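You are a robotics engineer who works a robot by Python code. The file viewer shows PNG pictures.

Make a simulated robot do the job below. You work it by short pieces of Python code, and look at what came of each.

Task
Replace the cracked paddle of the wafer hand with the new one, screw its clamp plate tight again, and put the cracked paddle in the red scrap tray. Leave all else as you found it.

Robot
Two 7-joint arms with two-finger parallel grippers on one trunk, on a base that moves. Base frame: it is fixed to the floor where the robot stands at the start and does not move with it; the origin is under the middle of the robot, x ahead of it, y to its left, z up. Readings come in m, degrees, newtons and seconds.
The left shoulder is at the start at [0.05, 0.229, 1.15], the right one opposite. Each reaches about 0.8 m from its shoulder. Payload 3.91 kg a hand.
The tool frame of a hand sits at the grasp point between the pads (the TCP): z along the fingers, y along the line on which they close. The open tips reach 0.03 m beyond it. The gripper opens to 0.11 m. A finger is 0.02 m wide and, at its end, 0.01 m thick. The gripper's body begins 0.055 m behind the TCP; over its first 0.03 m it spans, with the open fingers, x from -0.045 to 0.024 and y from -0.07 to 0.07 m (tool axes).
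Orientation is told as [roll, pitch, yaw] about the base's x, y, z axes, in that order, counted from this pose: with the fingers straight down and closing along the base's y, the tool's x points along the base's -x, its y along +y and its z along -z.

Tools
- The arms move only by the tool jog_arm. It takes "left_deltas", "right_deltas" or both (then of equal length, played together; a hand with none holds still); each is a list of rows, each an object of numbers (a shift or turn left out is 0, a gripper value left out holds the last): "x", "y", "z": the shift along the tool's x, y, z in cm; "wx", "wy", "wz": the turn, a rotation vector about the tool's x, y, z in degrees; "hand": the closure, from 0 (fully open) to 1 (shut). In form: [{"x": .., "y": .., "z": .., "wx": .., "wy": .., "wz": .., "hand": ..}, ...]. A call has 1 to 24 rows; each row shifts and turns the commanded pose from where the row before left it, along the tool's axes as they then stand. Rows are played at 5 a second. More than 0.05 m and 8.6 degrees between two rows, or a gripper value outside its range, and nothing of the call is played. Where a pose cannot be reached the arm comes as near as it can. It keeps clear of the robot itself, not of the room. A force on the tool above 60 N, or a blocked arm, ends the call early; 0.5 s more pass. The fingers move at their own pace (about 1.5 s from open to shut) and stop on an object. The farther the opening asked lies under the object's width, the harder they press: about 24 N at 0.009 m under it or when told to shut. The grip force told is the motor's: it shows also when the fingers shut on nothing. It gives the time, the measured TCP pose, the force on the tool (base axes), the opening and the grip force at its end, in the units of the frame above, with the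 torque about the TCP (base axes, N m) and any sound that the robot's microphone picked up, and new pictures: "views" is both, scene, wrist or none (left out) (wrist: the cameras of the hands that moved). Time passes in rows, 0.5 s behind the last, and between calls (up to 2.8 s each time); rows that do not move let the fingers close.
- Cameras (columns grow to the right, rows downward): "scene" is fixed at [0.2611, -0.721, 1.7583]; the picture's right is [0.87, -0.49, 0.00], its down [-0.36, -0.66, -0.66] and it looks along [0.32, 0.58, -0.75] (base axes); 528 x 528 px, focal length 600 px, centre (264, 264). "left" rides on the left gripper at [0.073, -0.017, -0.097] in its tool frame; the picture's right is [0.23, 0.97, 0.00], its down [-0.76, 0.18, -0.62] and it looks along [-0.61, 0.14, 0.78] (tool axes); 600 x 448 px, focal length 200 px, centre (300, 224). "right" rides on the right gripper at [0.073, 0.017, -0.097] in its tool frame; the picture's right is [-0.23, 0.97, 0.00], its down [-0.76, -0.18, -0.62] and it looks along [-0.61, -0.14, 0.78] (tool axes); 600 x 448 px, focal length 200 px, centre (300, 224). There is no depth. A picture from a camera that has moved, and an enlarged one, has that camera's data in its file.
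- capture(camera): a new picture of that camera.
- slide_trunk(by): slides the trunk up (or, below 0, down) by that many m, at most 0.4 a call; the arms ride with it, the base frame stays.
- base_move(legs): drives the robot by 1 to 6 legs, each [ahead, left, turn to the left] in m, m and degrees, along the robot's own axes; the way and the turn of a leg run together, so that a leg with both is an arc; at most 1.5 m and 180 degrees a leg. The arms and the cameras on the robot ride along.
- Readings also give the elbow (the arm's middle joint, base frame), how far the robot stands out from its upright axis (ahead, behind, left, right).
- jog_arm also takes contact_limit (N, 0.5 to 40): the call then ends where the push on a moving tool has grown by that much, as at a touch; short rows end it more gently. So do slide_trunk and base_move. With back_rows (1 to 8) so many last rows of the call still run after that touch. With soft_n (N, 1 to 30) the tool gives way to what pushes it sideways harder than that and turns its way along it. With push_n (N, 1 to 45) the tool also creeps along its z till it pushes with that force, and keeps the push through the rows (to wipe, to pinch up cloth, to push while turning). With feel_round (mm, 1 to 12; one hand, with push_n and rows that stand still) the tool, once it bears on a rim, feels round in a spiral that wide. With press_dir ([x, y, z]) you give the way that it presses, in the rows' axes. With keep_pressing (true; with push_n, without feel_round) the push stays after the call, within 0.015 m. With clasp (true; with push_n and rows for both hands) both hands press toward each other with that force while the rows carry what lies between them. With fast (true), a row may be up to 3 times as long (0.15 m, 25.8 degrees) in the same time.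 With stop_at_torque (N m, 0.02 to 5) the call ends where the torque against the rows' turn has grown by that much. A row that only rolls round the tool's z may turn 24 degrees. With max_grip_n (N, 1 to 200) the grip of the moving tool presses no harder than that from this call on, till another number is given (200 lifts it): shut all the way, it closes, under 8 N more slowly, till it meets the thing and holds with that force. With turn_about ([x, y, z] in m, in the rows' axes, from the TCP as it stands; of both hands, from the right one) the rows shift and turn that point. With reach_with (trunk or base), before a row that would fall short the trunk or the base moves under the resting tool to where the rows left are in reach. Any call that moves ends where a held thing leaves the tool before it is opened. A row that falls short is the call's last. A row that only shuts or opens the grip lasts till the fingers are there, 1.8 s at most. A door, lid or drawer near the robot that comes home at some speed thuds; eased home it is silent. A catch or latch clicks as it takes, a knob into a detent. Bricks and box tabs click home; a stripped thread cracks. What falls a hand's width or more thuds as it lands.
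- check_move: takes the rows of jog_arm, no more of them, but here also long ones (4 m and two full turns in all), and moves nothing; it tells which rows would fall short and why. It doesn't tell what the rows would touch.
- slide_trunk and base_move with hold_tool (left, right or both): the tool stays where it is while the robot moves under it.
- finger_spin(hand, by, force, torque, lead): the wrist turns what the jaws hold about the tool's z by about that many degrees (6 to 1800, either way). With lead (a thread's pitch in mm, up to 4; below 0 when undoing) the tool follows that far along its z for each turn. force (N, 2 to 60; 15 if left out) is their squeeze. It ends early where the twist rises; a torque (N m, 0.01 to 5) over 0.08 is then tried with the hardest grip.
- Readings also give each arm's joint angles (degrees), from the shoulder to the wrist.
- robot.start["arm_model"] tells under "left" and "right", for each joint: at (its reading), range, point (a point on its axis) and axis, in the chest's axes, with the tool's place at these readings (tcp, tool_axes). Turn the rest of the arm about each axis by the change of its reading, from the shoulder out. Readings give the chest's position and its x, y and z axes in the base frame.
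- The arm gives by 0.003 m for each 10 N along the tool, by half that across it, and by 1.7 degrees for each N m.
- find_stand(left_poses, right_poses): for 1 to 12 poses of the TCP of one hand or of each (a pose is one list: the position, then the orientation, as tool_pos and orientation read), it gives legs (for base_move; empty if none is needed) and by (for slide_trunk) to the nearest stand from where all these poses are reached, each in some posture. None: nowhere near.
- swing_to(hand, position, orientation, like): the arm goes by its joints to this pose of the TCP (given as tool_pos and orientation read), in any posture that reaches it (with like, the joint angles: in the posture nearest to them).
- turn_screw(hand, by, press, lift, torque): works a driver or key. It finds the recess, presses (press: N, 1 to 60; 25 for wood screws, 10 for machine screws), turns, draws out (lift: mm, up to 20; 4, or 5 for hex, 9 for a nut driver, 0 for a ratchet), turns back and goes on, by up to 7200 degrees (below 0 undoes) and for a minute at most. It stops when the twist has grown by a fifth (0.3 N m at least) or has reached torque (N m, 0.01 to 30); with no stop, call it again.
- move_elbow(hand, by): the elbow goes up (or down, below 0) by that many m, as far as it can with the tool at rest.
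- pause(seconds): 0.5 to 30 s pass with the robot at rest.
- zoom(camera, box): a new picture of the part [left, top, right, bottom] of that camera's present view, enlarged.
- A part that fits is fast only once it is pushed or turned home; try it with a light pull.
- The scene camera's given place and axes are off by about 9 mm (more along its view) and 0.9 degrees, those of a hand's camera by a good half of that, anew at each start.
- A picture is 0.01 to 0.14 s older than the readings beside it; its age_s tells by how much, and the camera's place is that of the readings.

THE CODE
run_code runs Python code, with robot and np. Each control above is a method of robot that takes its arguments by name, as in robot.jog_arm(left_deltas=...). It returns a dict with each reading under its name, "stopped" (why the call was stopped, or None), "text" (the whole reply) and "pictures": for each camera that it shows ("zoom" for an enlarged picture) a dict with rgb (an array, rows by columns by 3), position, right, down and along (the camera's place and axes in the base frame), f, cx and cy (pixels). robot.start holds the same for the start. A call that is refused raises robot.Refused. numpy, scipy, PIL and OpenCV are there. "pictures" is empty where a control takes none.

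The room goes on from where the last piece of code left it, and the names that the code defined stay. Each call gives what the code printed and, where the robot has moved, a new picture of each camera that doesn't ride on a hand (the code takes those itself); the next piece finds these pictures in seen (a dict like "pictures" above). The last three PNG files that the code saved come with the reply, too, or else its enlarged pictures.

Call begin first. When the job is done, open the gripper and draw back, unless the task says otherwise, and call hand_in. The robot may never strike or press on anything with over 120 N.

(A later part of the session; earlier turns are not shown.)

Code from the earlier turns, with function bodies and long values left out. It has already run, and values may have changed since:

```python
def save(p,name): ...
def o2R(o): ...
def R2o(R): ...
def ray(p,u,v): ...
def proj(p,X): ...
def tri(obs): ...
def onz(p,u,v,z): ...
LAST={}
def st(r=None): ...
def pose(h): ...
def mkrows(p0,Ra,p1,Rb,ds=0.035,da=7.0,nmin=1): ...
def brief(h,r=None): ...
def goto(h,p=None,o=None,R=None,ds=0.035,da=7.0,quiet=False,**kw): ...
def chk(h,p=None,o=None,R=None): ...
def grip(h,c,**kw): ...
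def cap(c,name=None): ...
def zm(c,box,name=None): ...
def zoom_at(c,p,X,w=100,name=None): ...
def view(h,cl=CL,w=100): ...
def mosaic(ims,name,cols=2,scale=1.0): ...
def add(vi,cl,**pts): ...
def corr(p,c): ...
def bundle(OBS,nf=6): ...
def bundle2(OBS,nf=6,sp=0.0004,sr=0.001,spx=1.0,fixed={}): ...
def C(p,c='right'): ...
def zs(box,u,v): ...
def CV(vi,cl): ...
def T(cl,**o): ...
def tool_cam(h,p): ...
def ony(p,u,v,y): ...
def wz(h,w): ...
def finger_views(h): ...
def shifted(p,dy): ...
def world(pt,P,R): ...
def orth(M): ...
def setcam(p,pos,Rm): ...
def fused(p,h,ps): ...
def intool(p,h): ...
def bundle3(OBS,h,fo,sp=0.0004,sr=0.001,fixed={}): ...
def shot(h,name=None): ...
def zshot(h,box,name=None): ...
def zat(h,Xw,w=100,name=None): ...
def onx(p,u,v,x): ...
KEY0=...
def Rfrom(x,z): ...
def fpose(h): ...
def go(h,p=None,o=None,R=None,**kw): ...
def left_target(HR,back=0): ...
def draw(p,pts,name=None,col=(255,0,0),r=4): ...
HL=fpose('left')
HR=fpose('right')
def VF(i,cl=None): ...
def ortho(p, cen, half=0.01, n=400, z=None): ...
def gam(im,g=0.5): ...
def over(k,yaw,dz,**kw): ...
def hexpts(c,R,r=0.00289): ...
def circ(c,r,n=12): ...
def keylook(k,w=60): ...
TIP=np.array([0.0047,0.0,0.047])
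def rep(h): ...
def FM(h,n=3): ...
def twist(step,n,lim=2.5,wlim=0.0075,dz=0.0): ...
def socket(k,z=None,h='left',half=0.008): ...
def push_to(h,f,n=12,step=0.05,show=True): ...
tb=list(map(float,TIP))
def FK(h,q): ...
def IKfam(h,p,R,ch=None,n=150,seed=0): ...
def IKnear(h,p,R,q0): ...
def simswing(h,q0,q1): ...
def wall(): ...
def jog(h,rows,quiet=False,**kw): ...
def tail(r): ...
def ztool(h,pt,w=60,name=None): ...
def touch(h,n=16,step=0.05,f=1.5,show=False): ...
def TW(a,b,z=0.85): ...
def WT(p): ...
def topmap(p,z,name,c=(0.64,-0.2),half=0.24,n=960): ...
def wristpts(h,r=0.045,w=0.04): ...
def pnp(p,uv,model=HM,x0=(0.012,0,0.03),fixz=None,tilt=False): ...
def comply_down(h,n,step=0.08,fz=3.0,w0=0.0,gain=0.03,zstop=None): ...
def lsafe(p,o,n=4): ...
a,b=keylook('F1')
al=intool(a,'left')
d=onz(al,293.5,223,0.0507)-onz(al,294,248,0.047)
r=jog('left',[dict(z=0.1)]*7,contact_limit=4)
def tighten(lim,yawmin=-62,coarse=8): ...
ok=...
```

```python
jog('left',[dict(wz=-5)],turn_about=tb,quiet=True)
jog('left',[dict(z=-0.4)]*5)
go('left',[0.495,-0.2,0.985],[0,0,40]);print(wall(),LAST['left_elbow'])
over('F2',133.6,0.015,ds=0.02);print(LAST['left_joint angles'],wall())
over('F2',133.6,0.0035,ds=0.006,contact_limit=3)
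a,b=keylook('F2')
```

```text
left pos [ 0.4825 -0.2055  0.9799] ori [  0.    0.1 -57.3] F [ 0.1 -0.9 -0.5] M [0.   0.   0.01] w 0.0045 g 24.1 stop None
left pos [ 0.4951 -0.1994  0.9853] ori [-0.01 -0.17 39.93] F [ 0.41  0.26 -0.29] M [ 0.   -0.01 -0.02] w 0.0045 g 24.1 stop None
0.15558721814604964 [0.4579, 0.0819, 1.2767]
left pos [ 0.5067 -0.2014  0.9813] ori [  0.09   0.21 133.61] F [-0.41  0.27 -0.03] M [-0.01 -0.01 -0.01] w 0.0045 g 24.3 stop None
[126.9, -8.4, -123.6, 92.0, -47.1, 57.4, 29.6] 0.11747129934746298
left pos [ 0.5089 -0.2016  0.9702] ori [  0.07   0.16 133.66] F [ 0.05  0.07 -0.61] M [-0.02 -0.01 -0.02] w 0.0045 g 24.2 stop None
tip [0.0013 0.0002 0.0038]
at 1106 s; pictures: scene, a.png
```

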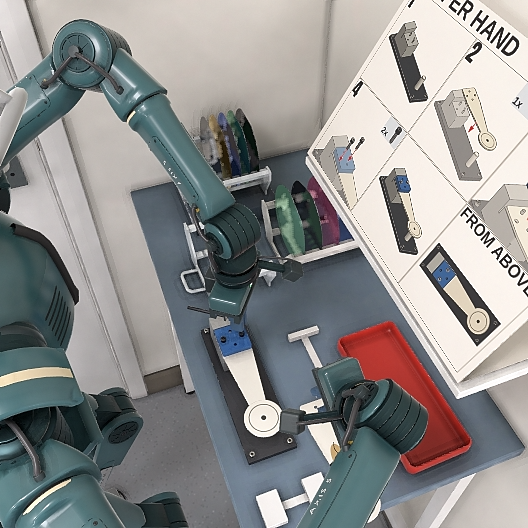

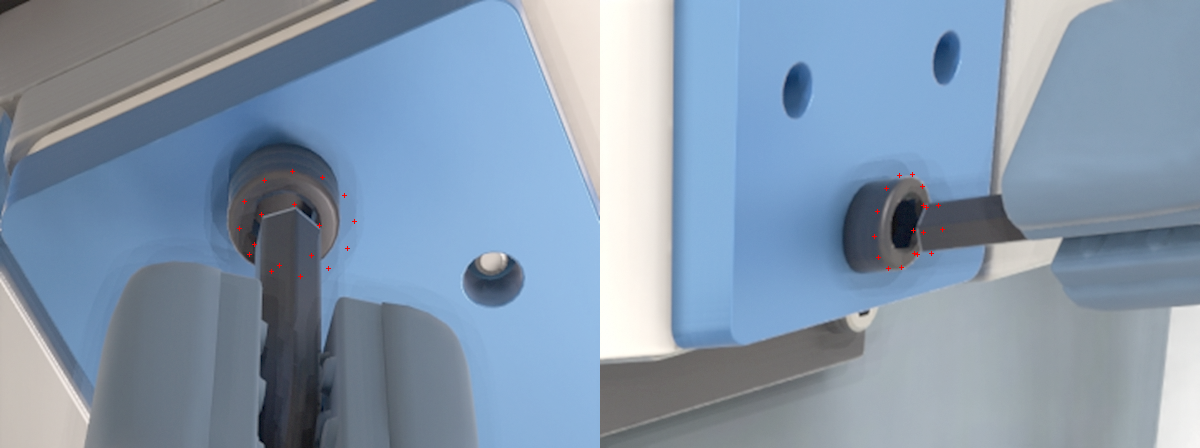

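```python
al=intool(a,'left');d=onz(al,284,219,0.0503)-onz(al,284,238,0.047);print(d)
jog('left',[dict(x=float(d[0]*70),y=float(d[1]*100))],quiet=True)
r=jog('left',[dict(z=0.1)]*6,contact_limit=4)
push_to('left',4.5)
if LAST['left_tool_pos'][2]<0.9655: lgB,ok=tighten(0.14,yawmin=-60,coarse=10)
```

```text
[ 0.0001 -0.      0.0033]
left pos [ 0.509  -0.2017  0.9649] ori [  0.1   0.1 133.6] F [-0.6  1.7  2. ] M [ 0.07  0.   -0.04] w 0.0045 g 23.9 stop None
left pos [ 0.5089 -0.2012  0.9646] ori [  0.1   -0.02 133.64] F [-1.91  1.95  5.04] M [ 0.05  0.1  -0.01] w 0.0045 g 24.2 t 1110.1
[-0.1, -0.4, 124.0] [ 0.5078 -0.2018  0.9628] F [-1.4  1.6  1. ] T [-0.02 -0.01  0.01] w 0.0045 
[0.2, -0.3, 113.9] [ 0.509  -0.2013  0.9634] F [-1.2  2.6  2.1] T [-0.02 -0.02 -0.03] w 0.0045 
[0.0, -0.7, 103.6] [ 0.511  -0.2017  0.9625] F [-1.3  3.8  2.1] T [ 0.01 -0.01  0.02] w 0.0045 
[0.1, -0.2, 93.7] [ 0.5103 -0.1992  0.9625] F [-2.3  2.7  2.4] T [-0.01 -0.    0.03] w 0.0045 
[-0.1, -0.4, 83.7] [ 0.5115 -0.2006  0.9628] F [-1.6  2.2  2.2] T [-0.04 -0.03  0.03] w 0.0045 
[0.3, -0.1, 73.8] [ 0.5127 -0.2001  0.962 ] F [-1.8  2.   2.2] T [-0.02  0.01  0.01] w 0.0045 
[0.4, 0.0, 63.6] [ 0.514  -0.2009  0.962 ] F [-2.   2.5  2.2] T [-0.02  0.    0.  ] w 0.0045 
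[0.3, -0.2, 53.7] [ 0.5139 -0.2008  0.9629] F [-1.9  3.8  4.4] T [ 0.   -0.02 -0.01] w 0.0045 
[0.1, 0.0, 43.9] [ 0.5157 -0.2019  0.9624] F [-1.5  1.9  4. ] T [-0.01 -0.01 -0.  ] w 0.0045 
[0.4, 0.1, 33.6] [ 0.5158 -0.2023  0.9628] F [-1.1  2.   4.2] T [ 0.01 -0.   -0.01] w 0.0045 
[0.2, 0.2, 23.9] [ 0.5163 -0.2029  0.9627] F [-1.8  2.   4.1] T [0.   0.01 0.01] w 0.0045 
[0.0, 0.1, 13.6] [ 0.5154 -0.2038  0.9618] F [-0.8  1.   3.9] T [0.01 0.03 0.02] w 0.0045 
[0.2, 0.2, 3.9] [ 0.5161 -0.2056  0.9622] F [-0.7  1.6  4.1] T [-0.01 -0.03  0.01] w 0.0045 
[0.3, 0.1, -6.4] [ 0.5167 -0.2063  0.9626] F [-0.5  2.2  4.4] T [-0.01 -0.01  0.01] w 0.0045 
[0.2, 0.0, -16.4] [ 0.5162 -0.207   0.9623] F [-0.8  0.7  3.8] T [-0.01  0.01  0.  ] w 0.0045 
[0.1, 0.0, -26.2] [ 0.5155 -0.2071  0.9629] F [-0.7 -0.   2.4] T [ 0. -0.  0.] w 0.0045 
[0.3, 0.2, -36.1] [ 0.5149 -0.2083  0.9613] F [0.3 1.5 4.6] T [ 0.01 -0.02 -0.  ] w 0.0045 
[-0.1, 0.1, -46.3] [ 0.5137 -0.2081  0.9615] F [-0.6  0.1  4.5] T [-0.02  0.01  0.01] w 0.0045 
[-0.2, 0.0, -56.4] [ 0.5138 -0.2099  0.962 ] F [-0.5  0.3  4.9] T [-0.02 -0.01  0.03] w 0.0045 
[-0.2, -0.1, -66.4] [ 0.5134 -0.2096  0.9613] F [-0.6  0.6  4.2] T [-0.04 -0.01  0.04] w 0.0045 
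end of stroke
at 1145 s; pictures: scene
```

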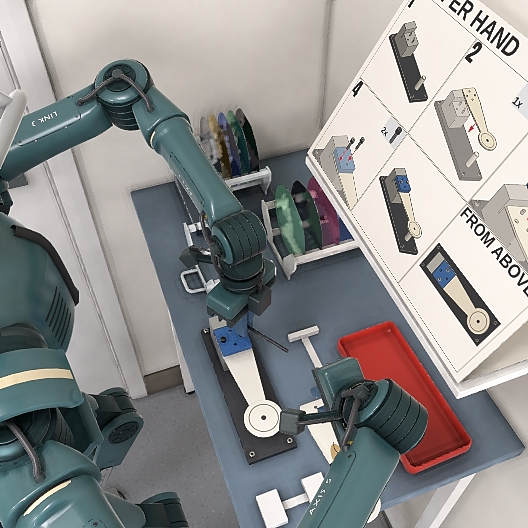

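```python
def restroke(deg=180):
    jog('left',[dict(wz=-5.5)],turn_about=tb,quiet=True)
    jog('left',[dict(z=-0.3)]*3,quiet=True)
    jog('left',[dict(wz=-7.5)]*int(deg/7.5),turn_about=tb,quiet=True)
    jog('left',[dict(z=0.15)]*4+[dict(z=0.1)],contact_limit=4)
    push_to('left',4.5);print(wall())
restroke()
F_,M_=FM('left');P,R=pose('left');f=R.T@F_;print(f)
if np.hypot(f[0],f[1])>1.2: jog('left',[dict(x=float(f[0]*0.015),y=float(f[1]*0.015))]);push_to('left',4.5)
if LAST['left_tool_pos'][2]<0.9642: lgC,ok=tighten(0.36,yawmin=-55,coarse=7)
a,b=keylook('F2')
```

```text
left pos [ 0.509  -0.2023  0.9659] ori [  0.   -0.4 119.2] F [ 0.2  0.6 -0.8] M [0.03 0.02 0.  ] w 0.0045 g 24.1 stop stopped in row 5 (left hand): the force on the tool changed by as much as was asked; the commanded pose now lies on the row's line, as far along as the tool got
left pos [ 0.5089 -0.2007  0.9617] ori [ -0.07  -0.66 119.36] F [-2.14  4.05  4.46] M [0.1  0.06 0.02] w 0.0045 g 24.2 t 1162.8
0.11645979328502742
[-4.2425 -0.1513 -4.0391]
left pos [ 0.5088 -0.201   0.962 ] ori [ -0.1  -0.5 119.3] F [-1.4  2.   3.9] M [ 0.07 -0.04  0.04] w 0.0045 g 23.8 stop None
left pos [ 0.5087 -0.2011  0.9621] ori [ -0.04  -0.31 119.28] F [-1.17  1.81  6.29] M [ 0.03  0.05 -0.02] w 0.0045 g 23.7 t 1168.1
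[0.1, 0.0, 112.3] [ 0.5096 -0.2007  0.9624] F [-0.7  2.3  5.9] T [0.01 0.01 0.07] w 0.0045 
[-0.2, 0.0, 105.5] [ 0.5101 -0.2006  0.9623] F [-0.7  1.6  5.6] T [0.   0.04 0.06] w 0.0045 
[0.0, -0.3, 98.2] [ 0.5097 -0.2007  0.9631] F [-0.2  1.7  5.9] T [ 0.01 -0.02  0.07] w 0.0045 
[-0.2, 0.0, 91.5] [ 0.5101 -0.2006  0.963 ] F [-0.8  1.7  5.8] T [ 0.01 -0.02  0.08] w 0.0045 
[0.0, 0.1, 84.5] [ 0.5112 -0.201   0.9626] F [-1.   1.7  5.8] T [ 0.02 -0.06  0.11] w 0.0045 
[-0.2, 0.0, 77.6] [ 0.5109 -0.2002  0.9619] F [-1.2  1.9  5.6] T [-0.01 -0.05  0.13] w 0.0045 
[0.0, -0.2, 70.5] [ 0.5114 -0.2005  0.9619] F [-1.2  1.5  5.7] T [ 0.   -0.07  0.14] w 0.0045 
[-0.1, -0.1, 63.7] [ 0.513  -0.2014  0.9611] F [-0.8  1.6  6. ] T [-0.04 -0.05  0.15] w 0.0045 
[-0.2, -0.3, 56.4] [ 0.5135 -0.2017  0.9611] F [-1.1  1.9  5.9] T [-0.04 -0.06  0.17] w 0.0046 
[-0.1, 0.0, 49.7] [ 0.5138 -0.2021  0.9621] F [-1.2  1.4  5.6] T [ 0.01 -0.09  0.2 ] w 0.0046 
[0.0, 0.0, 42.7] [ 0.5157 -0.2027  0.9625] F [-1.8  1.8  5.8] T [-0.05 -0.11  0.18] w 0.0046 
[0.0, 0.2, 35.8] [ 0.5161 -0.203   0.9625] F [-1.2  1.3  5.4] T [-0.06 -0.13  0.2 ] w 0.0046 
[-0.1, 0.1, 28.6] [ 0.5154 -0.2029  0.9622] F [-1.3  2.1  5.8] T [-0.11 -0.09  0.24] w 0.0046 
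[-0.1, 0.0, 21.7] [ 0.5153 -0.2036  0.9624] F [-1.   1.9  5.5] T [-0.1  -0.1   0.25] w 0.0047 
[-0.3, 0.0, 14.9] [ 0.5155 -0.2041  0.9624] F [-1.4  1.7  5.6] T [-0.12 -0.1   0.25] w 0.0046 
[-0.2, -0.3, 7.9] [ 0.5151 -0.2044  0.9616] F [-1.2  2.1  5.1] T [-0.1  -0.09  0.25] w 0.0047 
[0.0, -0.1, 0.8] [ 0.5163 -0.2053  0.9609] F [-1.   1.9  5.3] T [-0.18 -0.07  0.31] w 0.0048 
[-0.2, -0.1, -3.2] [ 0.5162 -0.2055  0.9608] F [-1.7  1.4  5.5] T [-0.18 -0.08  0.33] w 0.005 
[-0.1, -0.1, -7.0] [ 0.5162 -0.2058  0.9608] F [-1.4  1.9  5.4] T [-0.23 -0.02  0.36] w 0.005 
[-0.4, -0.2, -11.0] [ 0.5142 -0.2059  0.9612] F [-1.2  2.5  5.3] T [-0.24 -0.05  0.36] w 0.0052 
tip [-0.      0.0005 -0.005 ]
at 1205 s; pictures: scene, a.png
```

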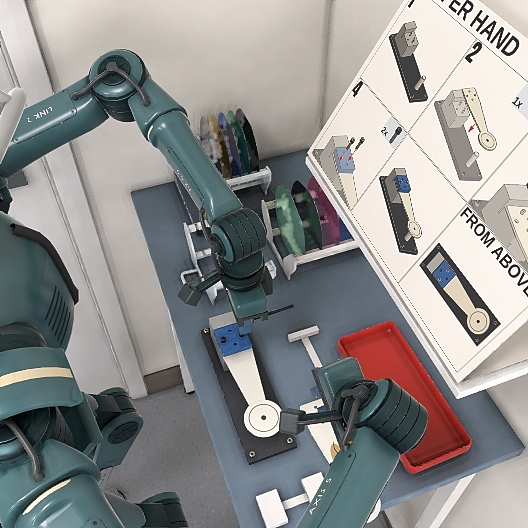

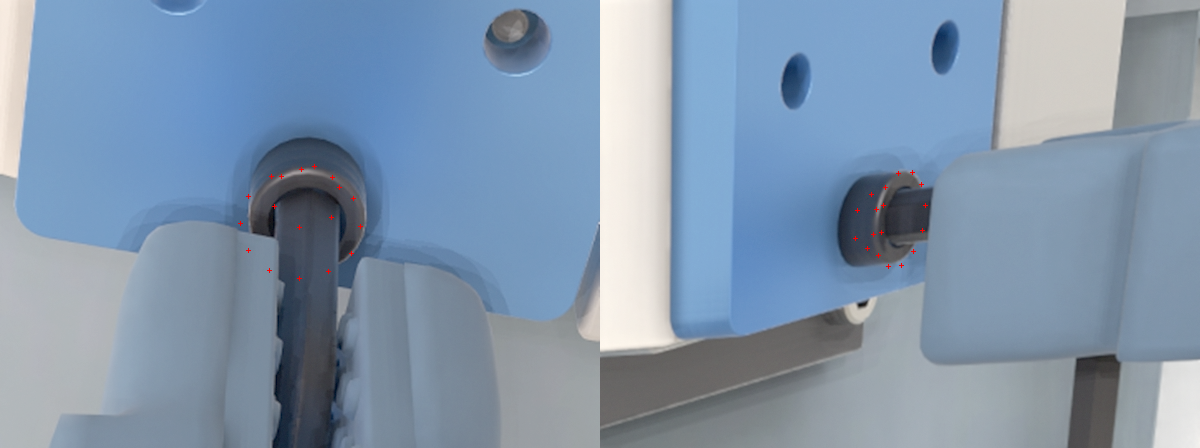

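```python
for i in range(6):
    jog('left',[dict(wz=-2.5)],turn_about=tb,quiet=True);F_,M_=FM('left',2);print(LAST['left_orientation'],F_,M_,LAST['left_width'])
    if M_[2]<0.02: break
jog('left',[dict(wz=-2)],turn_about=tb,quiet=True)
jog('left',[dict(z=-0.4)]*5)
go('left',[0.495,-0.2,0.985],[0,0,60]);print(wall(),LAST['left_elbow'])
over('F1',123.0,0.015,ds=0.02);print(LAST['left_joint angles'],wall())
over('F1',123.0,0.003,ds=0.006,contact_limit=3)
a,b=keylook('F1')
```

```text
[0.0, 0.0, -8.9] [-1.115  2.565  5.615] [-0.03  -0.02   0.215] 0.0044
[-0.1, 0.1, -6.6] [-1.18   2.185  5.675] [0.025 0.04  0.13 ] 0.0044
[-0.1, 0.0, -3.9] [-0.685  1.57   5.695] [0.055 0.085 0.01 ] 0.0044
left pos [ 0.5157 -0.2062  0.9801] ori [-0.1  0.1 -2.4] F [-0.3 -0.2  0.1] M [ 0.02 -0.02  0.01] w 0.0044 g 24.1 stop None
left pos [ 0.4951 -0.1997  0.9845] ori [-0.09 -0.08 60.  ] F [ 0.55 -0.19 -0.52] M [-0.03 -0.02  0.  ] w 0.0044 g 23.6 stop None
0.1475739046656364 [0.4481, 0.0754, 1.2903]
left pos [ 0.477  -0.1969  0.9814] ori [  0.    -0.18 123.23] F [-0.16  0.43 -0.22] M [-0.04  0.03  0.01] w 0.0044 g 23.7 stop None
[129.7, -7.8, -122.2, 98.6, -47.5, 55.2, 23.7] 0.11730090373241732
left pos [ 0.4761 -0.1962  0.968 ] ori [ -0.    -0.19 123.16] F [-0.33 -0.3  -0.44] M [ 0.    0.02 -0.02] w 0.0044 g 24.6 stop None
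tip [-0.0008  0.0002  0.0016]
at 1221 s; pictures: scene, a.png
```

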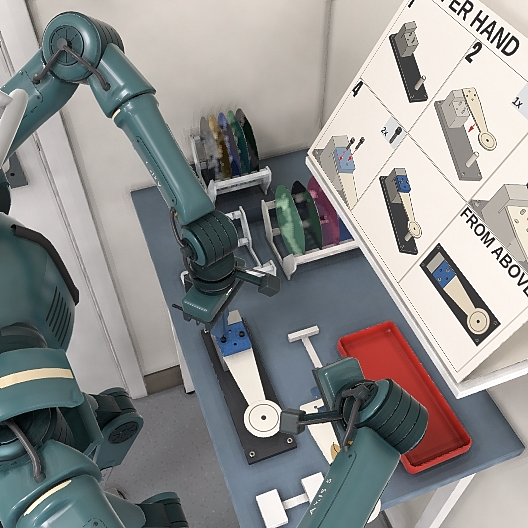

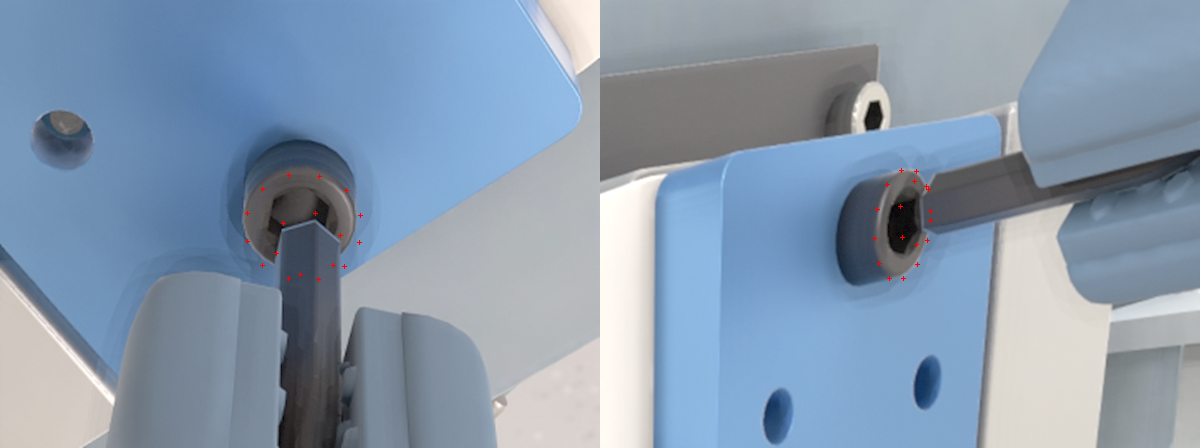

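```python
t_,e1=tri([(a,304,251),(b,333,205)]);s_,e2=tri([(a,300,215.5),(b,302,224)]);P,R=pose('left');dd=R.T@(s_-t_);print(dd,e1,e2)
al=intool(a,'left');d=onz(al,300,215.5,0.047+dd[2])-onz(al,304,251,0.047);print(d)
jog('left',[dict(x=float((d[0]+dd[0])*50),y=float((d[1]+dd[1])*50))],quiet=True)
r=jog('left',[dict(z=0.1)]*7,contact_limit=4)
push_to('left',4.5)
F_,M_=FM('left');P,R=pose('left');f=R.T@F_;print(f)
if np.hypot(f[0],f[1])>1.5: jog('left',[dict(x=float(f[0]*0.015),y=float(f[1]*0.015))]);push_to('left',4.5)
if LAST['left_tool_pos'][2]<0.9642: lgD,ok=tighten(0.36,yawmin=-55,coarse=7)
a,b=keylook('F1')
```

```text
[ 0.0011 -0.0006  0.0038] [array([1.2, 4.6]), array([-2.2,  4.2])] [array([1.7, 6.4]), array([-2.9,  5.9])]
[ 0.0013 -0.0007  0.0038]
left pos [ 0.4761 -0.1965  0.9648] ori [ -0.1  -0.2 123.1] F [ 0.9 -0.3 -0.4] M [ 0.03 -0.01 -0.01] w 0.0044 g 24.2 stop stopped in row 7 (left hand): the force on the tool changed by as much as was asked; the commanded pose now lies on the row's line, as far along as the tool got
left pos [ 0.4762 -0.1958  0.9638] ori [ -0.17  -0.2  123.18] F [-0.84  2.33  4.61] M [0.09 0.   0.  ] w 0.0044 g 23.6 t 1228.5
[-2.0142 -1.322  -3.3017]
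left pos [ 0.4773 -0.1976  0.9631] ori [ -0.1  -0.5 123.1] F [-0.9  1.9  1.2] M [0.09 0.05 0.  ] w 0.0044 g 23.9 stop None
left pos [ 0.4762 -0.1962  0.9619] ori [  0.08  -0.33 123.11] F [-2.23  2.66  4.98] M [ 0.1   0.09 -0.02] w 0.0044 g 23.5 t 1235.7
[-0.1, -0.3, 116.5] [ 0.476  -0.1966  0.9625] F [-2.   3.1  5.1] T [-0.03  0.01  0.06] w 0.0044 
[0.2, -0.2, 109.1] [ 0.4777 -0.1953  0.9621] F [-2.3  2.9  4.8] T [-0.01 -0.08  0.08] w 0.0044 
[0.1, -0.2, 102.2] [ 0.4789 -0.1954  0.9612] F [-2.5  2.6  4.6] T [-0.04 -0.06  0.09] w 0.0044 
[-0.3, 0.0, 95.2] [ 0.4791 -0.1953  0.9611] F [-0.5  2.1  4.9] T [-0.01 -0.02  0.08] w 0.0044 
[0.0, -0.4, 88.5] [ 0.4796 -0.1952  0.9628] F [-2.5  3.1  4.7] T [-0.08 -0.07  0.13] w 0.0044 
[-0.2, 0.1, 81.2] [ 0.4795 -0.1961  0.9614] F [-2.   2.3  4.6] T [-0.02 -0.06  0.11] w 0.0044 
[0.0, -0.1, 74.4] [ 0.4802 -0.1963  0.9614] F [-2.2  3.1  4.8] T [-0.06 -0.11  0.14] w 0.0044 
[-0.1, 0.0, 67.4] [ 0.4815 -0.1964  0.9609] F [-1.   2.4  4.2] T [-0.07 -0.08  0.15] w 0.0044 
[-0.1, 0.0, 60.5] [ 0.4812 -0.1957  0.9618] F [-2.7  2.8  4.5] T [-0.08 -0.08  0.16] w 0.0044 
[0.0, 0.0, 53.4] [ 0.4817 -0.1961  0.9618] F [-2.8  2.9  4.3] T [-0.06 -0.12  0.18] w 0.0045 
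[-0.1, 0.1, 46.8] [ 0.4827 -0.1972  0.9614] F [-2.7  2.8  4.6] T [-0.07 -0.14  0.21] w 0.0045 
[-0.1, 0.1, 39.7] [ 0.483  -0.1976  0.9614] F [-2.6  3.   4.3] T [-0.08 -0.13  0.24] w 0.0045 
[-0.3, -0.1, 32.9] [ 0.4836 -0.1985  0.9616] F [-2.5  2.2  4.7] T [-0.06 -0.13  0.25] w 0.0045 
[0.1, 0.0, 25.6] [ 0.4837 -0.1975  0.963 ] F [-3.   3.3  4.2] T [-0.17 -0.14  0.26] w 0.0049 
[-0.2, 0.0, 21.4] [ 0.4838 -0.1977  0.963 ] F [-3.1  3.1  4. ] T [-0.12 -0.16  0.31] w 0.0045 
[0.0, -0.1, 17.6] [ 0.4834 -0.1982  0.9627] F [-2.9  3.2  4.1] T [-0.2  -0.13  0.29] w 0.0049 
[-0.3, 0.0, 13.5] [ 0.4835 -0.1983  0.9627] F [-3.2  2.4  4.8] T [-0.11 -0.15  0.3 ] w 0.0049 
[-0.2, -0.1, 9.8] [ 0.4835 -0.1987  0.9627] F [-3.1  1.8  2.4] T [-0.13 -0.15  0.29] w 0.0049 
[-0.1, 0.0, 5.5] [ 0.4854 -0.2     0.9613] F [-2.8  3.1  4. ] T [-0.2  -0.15  0.32] w 0.005 
[-0.3, 0.0, 1.8] [ 0.4854 -0.2004  0.9613] F [-2.9  3.2  4.2] T [-0.21 -0.12  0.31] w 0.005 
[-0.1, 0.2, -2.4] [ 0.4849 -0.2007  0.9618] F [-2.3  3.2  4.7] T [-0.24 -0.11  0.34] w 0.005 
[-0.3, 0.1, -6.1] [ 0.4847 -0.2009  0.9618] F [-1.8  3.   4.4] T [-0.24 -0.12  0.36] w 0.0049 
tip [ 0.0007 -0.0003 -0.0049]
at 1274 s; pictures: scene, a.png
```

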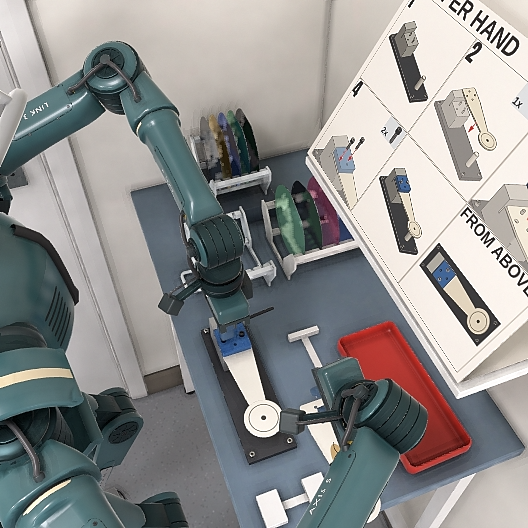

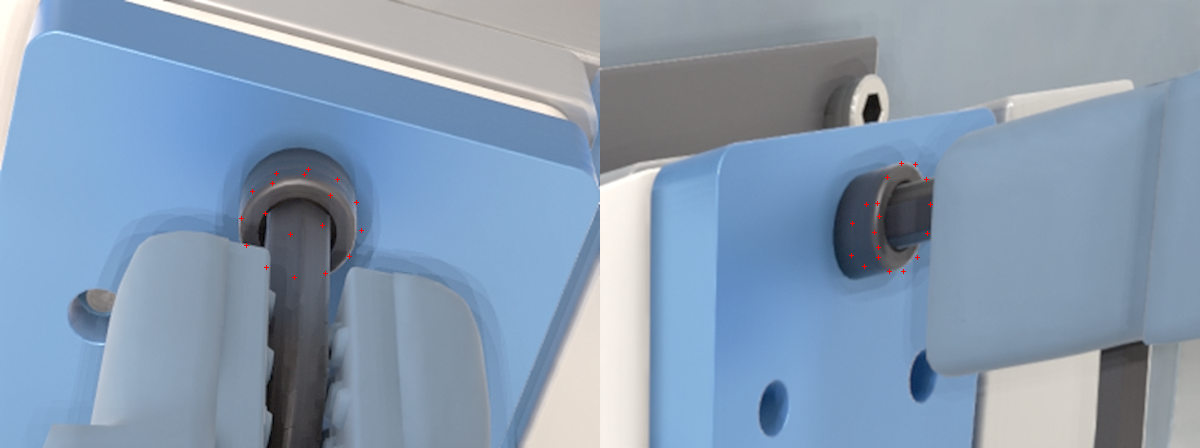

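```python
def ease_out():
    for i in range(6):
        jog('left',[dict(wz=-2.5)],turn_about=tb,quiet=True);F_,M_=FM('left',2)
        if M_[2]<0.03: break
    jog('left',[dict(wz=-2)],turn_about=tb,quiet=True)
    jog('left',[dict(z=-0.4)]*5)
ease_out()
over('F2',-2.4,0.012,ds=0.02)
over('F2',-2.4,0.003,ds=0.006,contact_limit=3)
a,b=keylook('F2')
```

```text
left pos [ 0.4836 -0.2007  0.9796] ori [ 0.  -0.1  0. ] F [ 1.  -0.4 -0.5] M [0.   0.04 0.02] w 0.0046 g 23.7 stop None
left pos [ 0.5168 -0.2052  0.9783] ori [-0.12  0.18 -2.24] F [ 0.09  0.06 -0.45] M [ 0.02 -0.01  0.01] w 0.0046 g 24.4 stop None
left pos [ 0.5157 -0.2064  0.9704] ori [-0.13  0.13 -2.21] F [ 0.21 -0.13 -0.14] M [-0.01 -0.01  0.04] w 0.0046 g 23.9 stop None
tip [-0.0001 -0.001   0.004 ]
at 1284 s; pictures: scene, a.png
```

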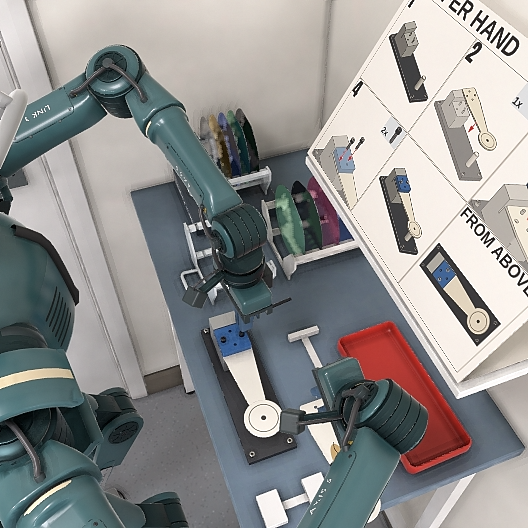

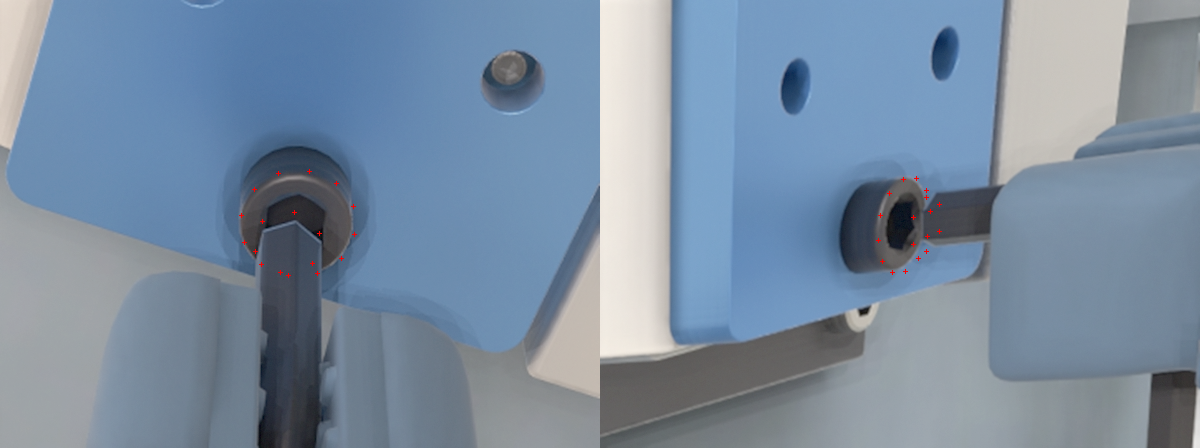

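```python
t_,e1=tri([(a,286,251.5),(b,333,217)]);s_,e2=tri([(a,297,222),(b,299,224)]);P,R=pose('left');dd=R.T@(s_-t_);print(dd,e1,e2)
al=intool(a,'left');d=onz(al,297,222,0.047+dd[2])-onz(al,286,251.5,0.047);print(d)
jog('left',[dict(x=float((d[0]+dd[0])*50),y=float((d[1]+dd[1])*50))],quiet=True)
r=jog('left',[dict(z=0.1)]*7,contact_limit=4)
push_to('left',4.5)
if LAST['left_tool_pos'][2]<0.9642: lgE,ok=tighten(0.33,yawmin=-22,coarse=3)
ease_out()
mosaic([socket('F1'),socket('F2'),socket('F1',h='right'),socket('F2',h='right')],'a.png',cols=4)
```

```text
[-0.0003  0.001   0.0059] [array([ 0.2, -5.5]), array([1.8, 3.4])] [array([ 0.1, -1.9]), array([0.6, 1.2])]
[0.0001 0.0009 0.0059]
left pos [ 0.5165 -0.2049  0.9647] ori [-0.1  0.2 -2.2] F [ 0.3 -1.6  2.2] M [-0.04  0.01  0.02] w 0.0046 g 23.8 stop None
left pos [ 0.5165 -0.2046  0.9644] ori [-0.13 -0.08 -2.2 ] F [ 1.94 -0.87  5.05] M [-0.06 -0.08  0.03] w 0.0046 g 24.2 t 1288.7
left pos [ 0.5157 -0.2046  0.9828] ori [0.2 0.1 2.1] F [ 0.7 -1.  -0.2] M [-0.02  0.05  0.  ] w 0.0046 g 24.4 stop None
at 1294 s; pictures: scene, a.png
```

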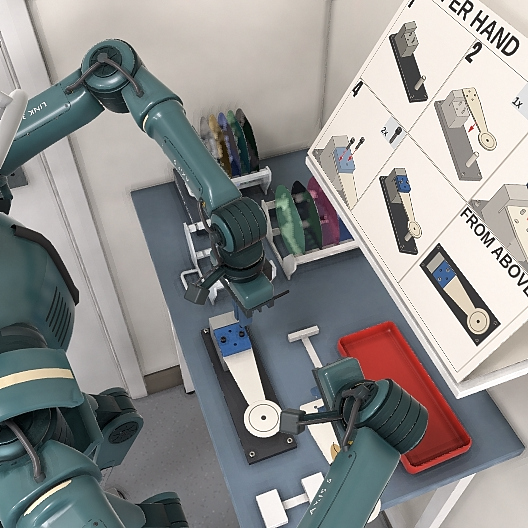

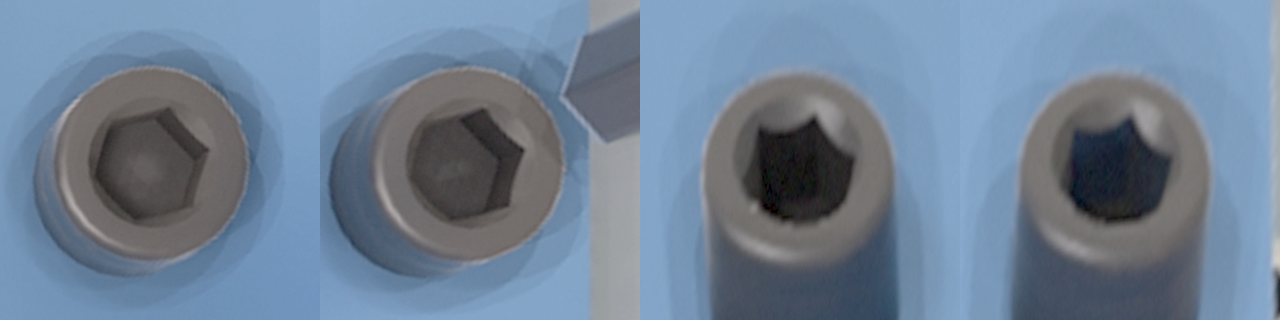

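```python
jog('left',[dict(wz=-4)],turn_about=tb,quiet=True)
jog('left',[dict(z=0.4)]*4+[dict(z=0.1)]*3,contact_limit=4)
push_to('left',4.5)
F_,M_=FM('left');P,R=pose('left');f=R.T@F_;print(f)
if np.hypot(f[0],f[1])>1.5: jog('left',[dict(x=float(f[0]*0.015),y=float(f[1]*0.015))]);push_to('left',4.5)
if LAST['left_tool_pos'][2]<0.9638: lgE,ok=tighten(0.35,yawmin=-25,coarse=3)
a,b=keylook('F2')
```

```text
left pos [ 0.5161 -0.2042  0.964 ] ori [0.1 0.1 5.8] F [ 0.2 -0.2  0.5] M [-0.05  0.03 -0.02] w 0.0046 g 24.3 stop None
left pos [ 0.5162 -0.2039  0.962 ] ori [0.19 0.15 5.88] F [-0.66 -0.33  5.15] M [-0.04  0.07 -0.05] w 0.0046 g 24.2 t 1303.3
[ 0.5998 -0.8062 -4.9718]
[0.0, 0.1, 3.1] [ 0.5158 -0.2046  0.9623] F [-0.5 -0.9  4.8] T [0.01 0.03 0.01] w 0.0046 
[0.2, 0.1, 0.3] [ 0.516  -0.2045  0.9616] F [-0.2 -1.4  4. ] T [-0.01  0.02  0.03] w 0.0046 
[0.1, -0.1, -2.8] [ 0.516  -0.2046  0.9616] F [-0.1 -0.9  5.2] T [-0.03 -0.02  0.07] w 0.0046 
[-0.3, -0.2, -5.2] [ 0.516  -0.2046  0.9615] F [ 0.7 -2.2  4.8] T [-0.03 -0.02  0.21] w 0.0047 
[-0.3, -0.3, -8.2] [ 0.516  -0.2046  0.9615] F [ 0.1 -2.   4.4] T [-0.1  -0.    0.31] w 0.0048 
[-0.2, -0.2, -12.2] [ 0.516  -0.205   0.9615] F [-1.4 -0.4  4.4] T [-0.15 -0.04  0.35] w 0.0048 
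[-0.4, -0.2, -15.8] [ 0.5161 -0.2063  0.9615] F [ 0.6 -1.7  3.8] T [-0.13  0.04  0.35] w 0.0054 
tip [ 0.0006  0.0004 -0.0054]
at 1318 s; pictures: scene, a.png
```

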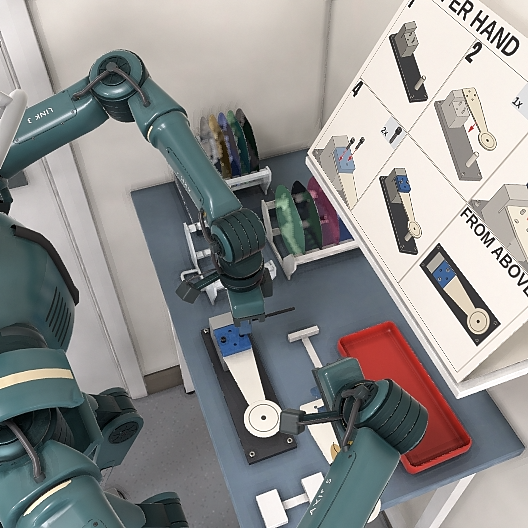

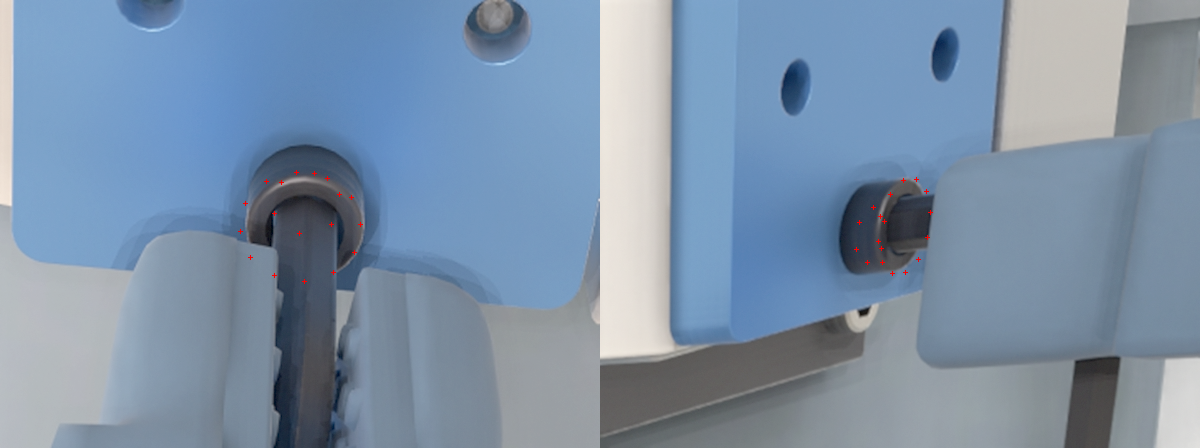

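```python
ease_out()
go('left',[0.485,-0.21,1.05],[0,0,0]);print(wall())
r=go('left',HL[0],R=HL[1],ds=0.015,da=5);print(wall(),LAST['left_elbow'],LAST['left_joint angles'])
grip('right',0.8)
pb=HR[0]-0.06*HR[1][:,2]
c=chk('right',pb,R=HR[1])
if 'every row' in c['text']:
    go('right',pb,R=HR[1],ds=0.015,da=5);print(LAST['right_joint angles'],LAST['right_elbow']);chk('right',HR[0],R=HR[1])
    PL,RL=fpose('left');keypts=[PL+RL@k for k in ([0.0047,0,0.047],[0.0047,0,0.0139],[-0.02,0,0.0139],[-0.041,0,0.0139],[-0.06,0,0.0139])]
    H3=zat('right',keypts[2],160);draw(H3,keypts,'a.png')
```

```text
left pos [ 0.5148 -0.205   0.9796] ori [ 0.1 -0.1 -7.5] F [-0.1  1.   0.2] M [-0.02  0.03  0.  ] w 0.0044 g 24.3 stop None
left pos [ 0.4858 -0.2108  1.0504] ori [0.06 0.1  0.14] F [-0.18 -0.15 -0.06] M [ 0.    0.01 -0.03] w 0.0044 g 24.1 stop None
0.1556591649191035
left pos [ 0.4697 -0.2641  1.0293] ori [-34.59   0.06  -0.4 ] F [-0.11  0.05 -0.52] M [ 0.    0.   -0.04] w 0.0044 g 24.1 stop None
0.21512432398900627 [0.4751, 0.1394, 1.2427] [108.9, 9.0, -100.5, 106.6, -76.9, 43.5, -84.7]
right pos [ 0.53   -0.4208  1.0198] ori [34.9 -0.3 -4.9] F [ 0.8 -0.7  0.2] M [0.   0.02 0.03] w 0.0217 g 0.1 stop None
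every row is in reach
right pos [ 0.5112 -0.3391  1.0659] ori [55.09  0.24 -0.3 ] F [0.47 0.   0.49] M [ 0.02  0.02 -0.03] w 0.0217 g 0.1 stop None
[86.3, 79.6, -80.6, 114.7, -40.8, 65.4, -153.2] [0.2532, -0.6522, 1.1455]
every row is in reach
at 1333 s; pictures: scene, a.png
```

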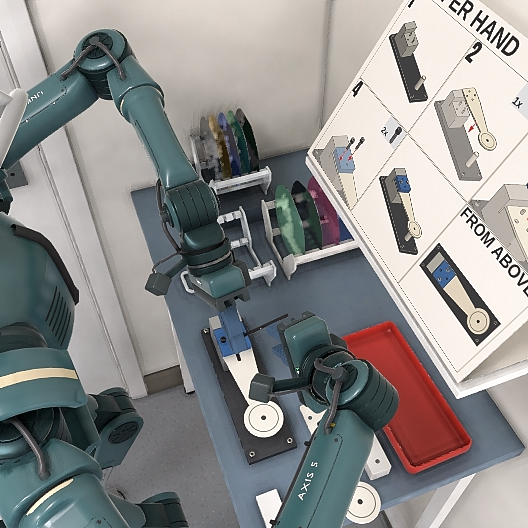

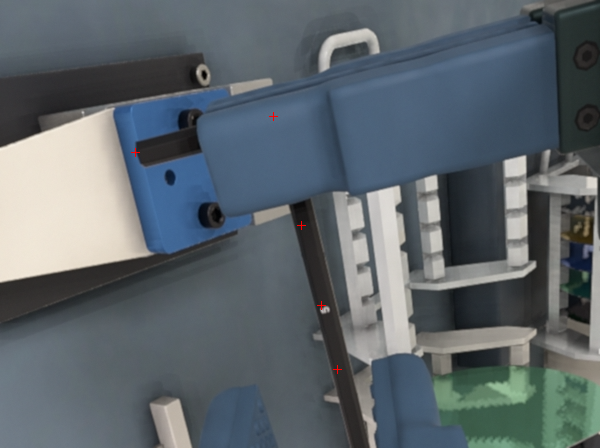

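```python
P,R=fpose('right');kz=(R.T@(keypts[3]-P));print(kz)
h3=intool(H3,'right')
lab=onz(h3,324.5,310,kz[2]-0.0025);l1=onz(h3,303,210,kz[2]);l2=onz(h3,352,440,kz[2]);print(lab,l1,l2)
ymid=l1[1]+(l2[1]-l1[1])*(lab[0]-l1[0])/(l2[0]-l1[0]);ang=np.degrees(np.arctan2(l1[1]-l2[1],l1[0]-l2[0]));print(ymid,ang)
dz=kz[2]-0.0206
jog('right',[dict(x=float(lab[0]*100),y=float(ymid*100),wz=float(np.clip(ang,-2,2)))],quiet=True)
jog('right',[dict(z=float(dz*100/8))]*8,contact_limit=4)
a=ztool('right',[0.012,-0.005,0.02],160);draw(a,[[x,0,0.0206] for x in(0.03,0.015,0,-0.015,-0.03)]+[[0.0459,-0.0332,0.0206]],'a.png')
PL,RL=fpose('left');P,R=fpose('right');print([R.T@(PL+RL@k-P) for k in ([0.0047,0,0.047],[-0.041,0,0.0139])],wall())
```

```text
[ 0.0007 -0.0011  0.0823]
[ 0.0003 -0.0002  0.0798] [0.0252 0.0003 0.0823] [-0.042  -0.0019  0.0823]
-0.00048502064593651973 1.913645932833166
right pos [ 0.5114 -0.2883  1.0282] ori [55.   1.4 -1.3] F [-1.2 -0.6 -0.4] M [-0.01  0.    0.03] w 0.0217 g 0.1 stop None
[array([ 0.0453, -0.0339,  0.0196]), array([0.0005, 0.0004, 0.0194])] 0.21500867253780567
at 1339 s; pictures: scene, a.png
```

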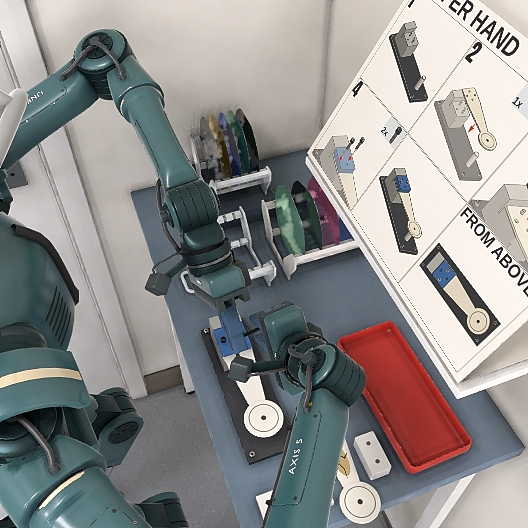

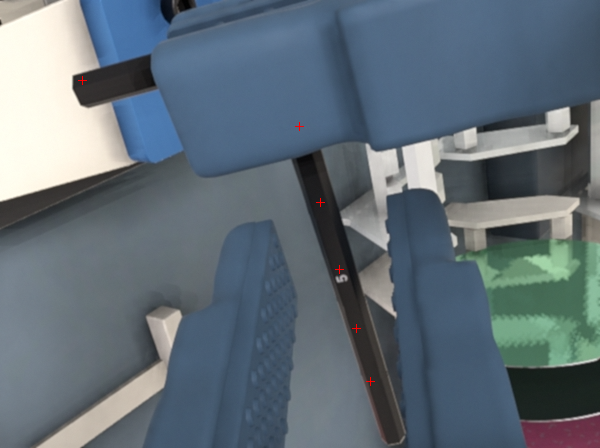

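```python
grip('right',1.0,max_grip_n=200);st();print(LAST['left_mean force'],LAST['right_mean force'])
if 0.003<LAST['right_width']<0.007:
    grip('left',0.8)
    jog('left',[dict(z=-1.0)]*3);print(wall())
    st(robot.move_elbow(hand='left',by=0.12));print(wall(),LAST['left_elbow'])
    jog('left',[dict(z=-1.0)]*3);print(wall())
    ok=lsafe([0.45,-0.10,1.13],[0,0,10])
    st(robot.move_elbow(hand='left',by=0.04));print(wall(),LAST['left_elbow'])
    a=ztool('right',[0.012,-0.005,0.02],160);draw(a,[[x,0,0.0206] for x in(0.03,0.015)]+[[0.0459,-0.0332,0.0206],[0.0458,-0.012,0.0206]],'a.png')
```

```text
right pos [ 0.5115 -0.2888  1.0281] ori [55.1  1.1 -1.1] F [-0.3 -0.5 -0.3] M [-0.03 -0.08  0.1 ] w 0.0046 g 24.2 stop None
[0.73, 0.09, 0.14] [-0.51, -0.05, -0.01]
left pos [ 0.4697 -0.2644  1.0304] ori [-34.8  -0.1  -0.3] F [ 0.4 -0.1 -0.1] M [-0.02 -0.01  0.02] w 0.0225 g 0.0 stop None
left pos [ 0.4697 -0.2468  1.0548] ori [-34.8  -0.1  -0.2] F [0.2 0.4 0.5] M [ 0.01  0.01 -0.02] w 0.0225 g 0.1 stop None
0.2323816055255085
0.16564269476068094 [0.3902, 0.1033, 1.37]
left pos [ 0.4696 -0.2306  1.0798] ori [-34.8  -0.2  -0.3] F [0.4 0.4 0.1] M [0.01 0.   0.  ] w 0.0225 g 0.1 stop None
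0.1875362038179202
[ 0.4651 -0.1969  1.0918] [0.3508, 0.1305, 1.4024] 0.186 
[ 0.4606 -0.1663  1.1043] [0.3354, 0.1327, 1.4157] 0.186 
[ 0.4543 -0.132   1.1169] [0.3302, 0.1451, 1.4145] 0.197 
[ 0.4502 -0.0983  1.1296] [0.3315, 0.1636, 1.4093] 0.216 
0.13078656926984267 [0.2535, 0.0906, 1.4467]
at 1350 s; pictures: scene, a.png
```

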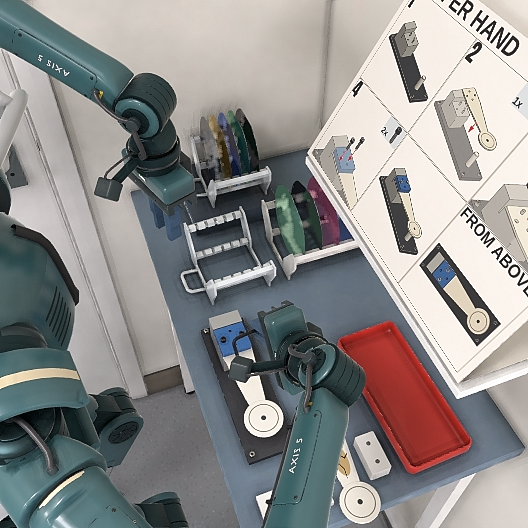

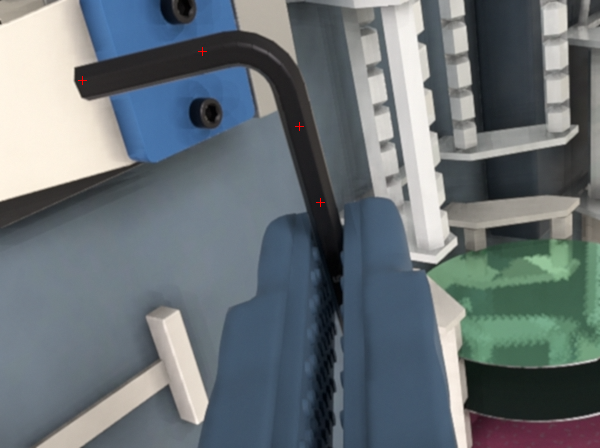

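```python
go('right',[0.50,-0.36,1.04],[0,0,-20],ds=0.02)
go('right',[0.47,-0.43,1.0],[0,0,-100],ds=0.02);print(LAST['right_joint angles'],LAST['right_elbow'])
c=chk('right',[0.4553,-0.4795,0.90],[0,0,-189.7])
if 'every row' in c['text']:
    go('right',[0.4553,-0.4795,0.96],[0,0,-189.7],ds=0.02)
    go('right',[0.4553,-0.4795,0.895],[0,0,-189.7],ds=0.008,contact_limit=4);print(LAST['right_joint angles'],LAST['right_elbow'])
    a=zat('right',[0.475,-0.475,0.865],160);draw(a,[KEY0[k] for k in('short','mid','sh2','gap1')],'a.png')
```

```text
right pos [ 0.4999 -0.3594  1.0406] ori [ -0.14   0.16 -19.95] F [-0.09 -0.46 -0.61] M [-0.04  0.01  0.01] w 0.0046 g 24.1 stop None
right pos [ 0.4696 -0.4314  1.0001] ori [ -0.17  -0.05 -99.92] F [-0.13 -0.16  0.32] M [ 0.01 -0.02  0.02] w 0.0046 g 24.0 stop None
[103.8, 77.6, -95.6, 127.3, -82.7, 94.6, -30.1] [0.2639, -0.6436, 1.164]
every row is in reach
right pos [ 0.4554 -0.4788  0.9595] ori [ -0.19   0.09 170.49] F [ 0.17  0.46 -0.06] M [0.06 0.03 0.  ] w 0.0046 g 23.9 stop None
right pos [ 0.4555 -0.4786  0.8949] ori [  0.29  -0.11 169.96] F [ 0.   -0.38 -0.34] M [-0.01  0.01 -0.01] w 0.0046 g 24.0 stop None
[87.1, 85.9, -99.6, 126.1, -97.8, 80.3, 50.9] [0.2185, -0.6539, 1.1389]
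at 1365 s; pictures: scene, a.png
```

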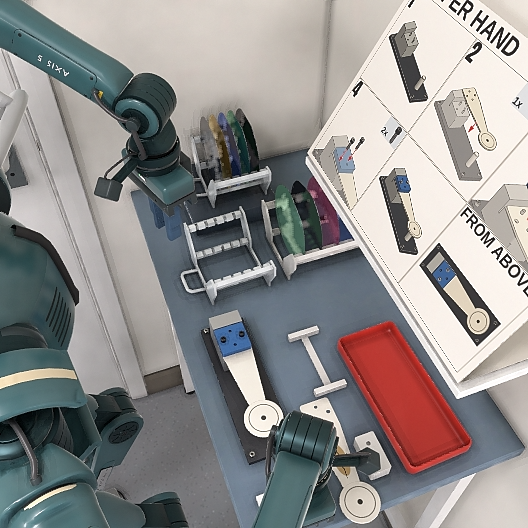

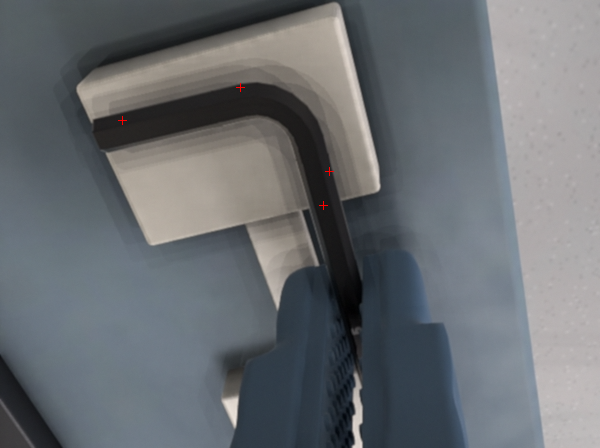

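```python
jog('right',[dict(y=0.08,z=0.2)]+[dict(z=0.2)]*2,contact_limit=3)
touch('right',f=1.0,n=14)
grip('right',0.8)
a=zat('right',[0.475,-0.475,0.865],160);draw(a,[KEY0[k] for k in('short','mid','sh2','long')],'b.png')
jog('right',[dict(z=-0.5)]*3+[dict(z=-1.2)]*4)
a=zat('right',[0.465,-0.475,0.865],160);draw(a,[KEY0[k] for k in('short','mid','sh2','long')],'a.png')
```

```text
right pos [ 0.4543 -0.4802  0.8888] ori [  0.3  -0.2 170. ] F [ 0.7 -0.6 -0.3] M [-0.01 -0.04  0.  ] w 0.0046 g 24.2 stop None
touch after 12 [-0.21 -0.7   2.26] [0.455, -0.4801, 0.8843]
right pos [ 0.4559 -0.4815  0.8843] ori [  0.3  -0.1 170. ] F [-0.8 -0.9  1.2] M [0.02 0.04 0.  ] w 0.0218 g 0.2 stop None
right pos [ 0.4553 -0.4803  0.9462] ori [  0.3  -0.2 170. ] F [ 0.   0.7 -0.2] M [ 0.05  0.02 -0.04] w 0.0219 g 0.0 stop None
at 1380 s; pictures: scene, b.png, a.png
```

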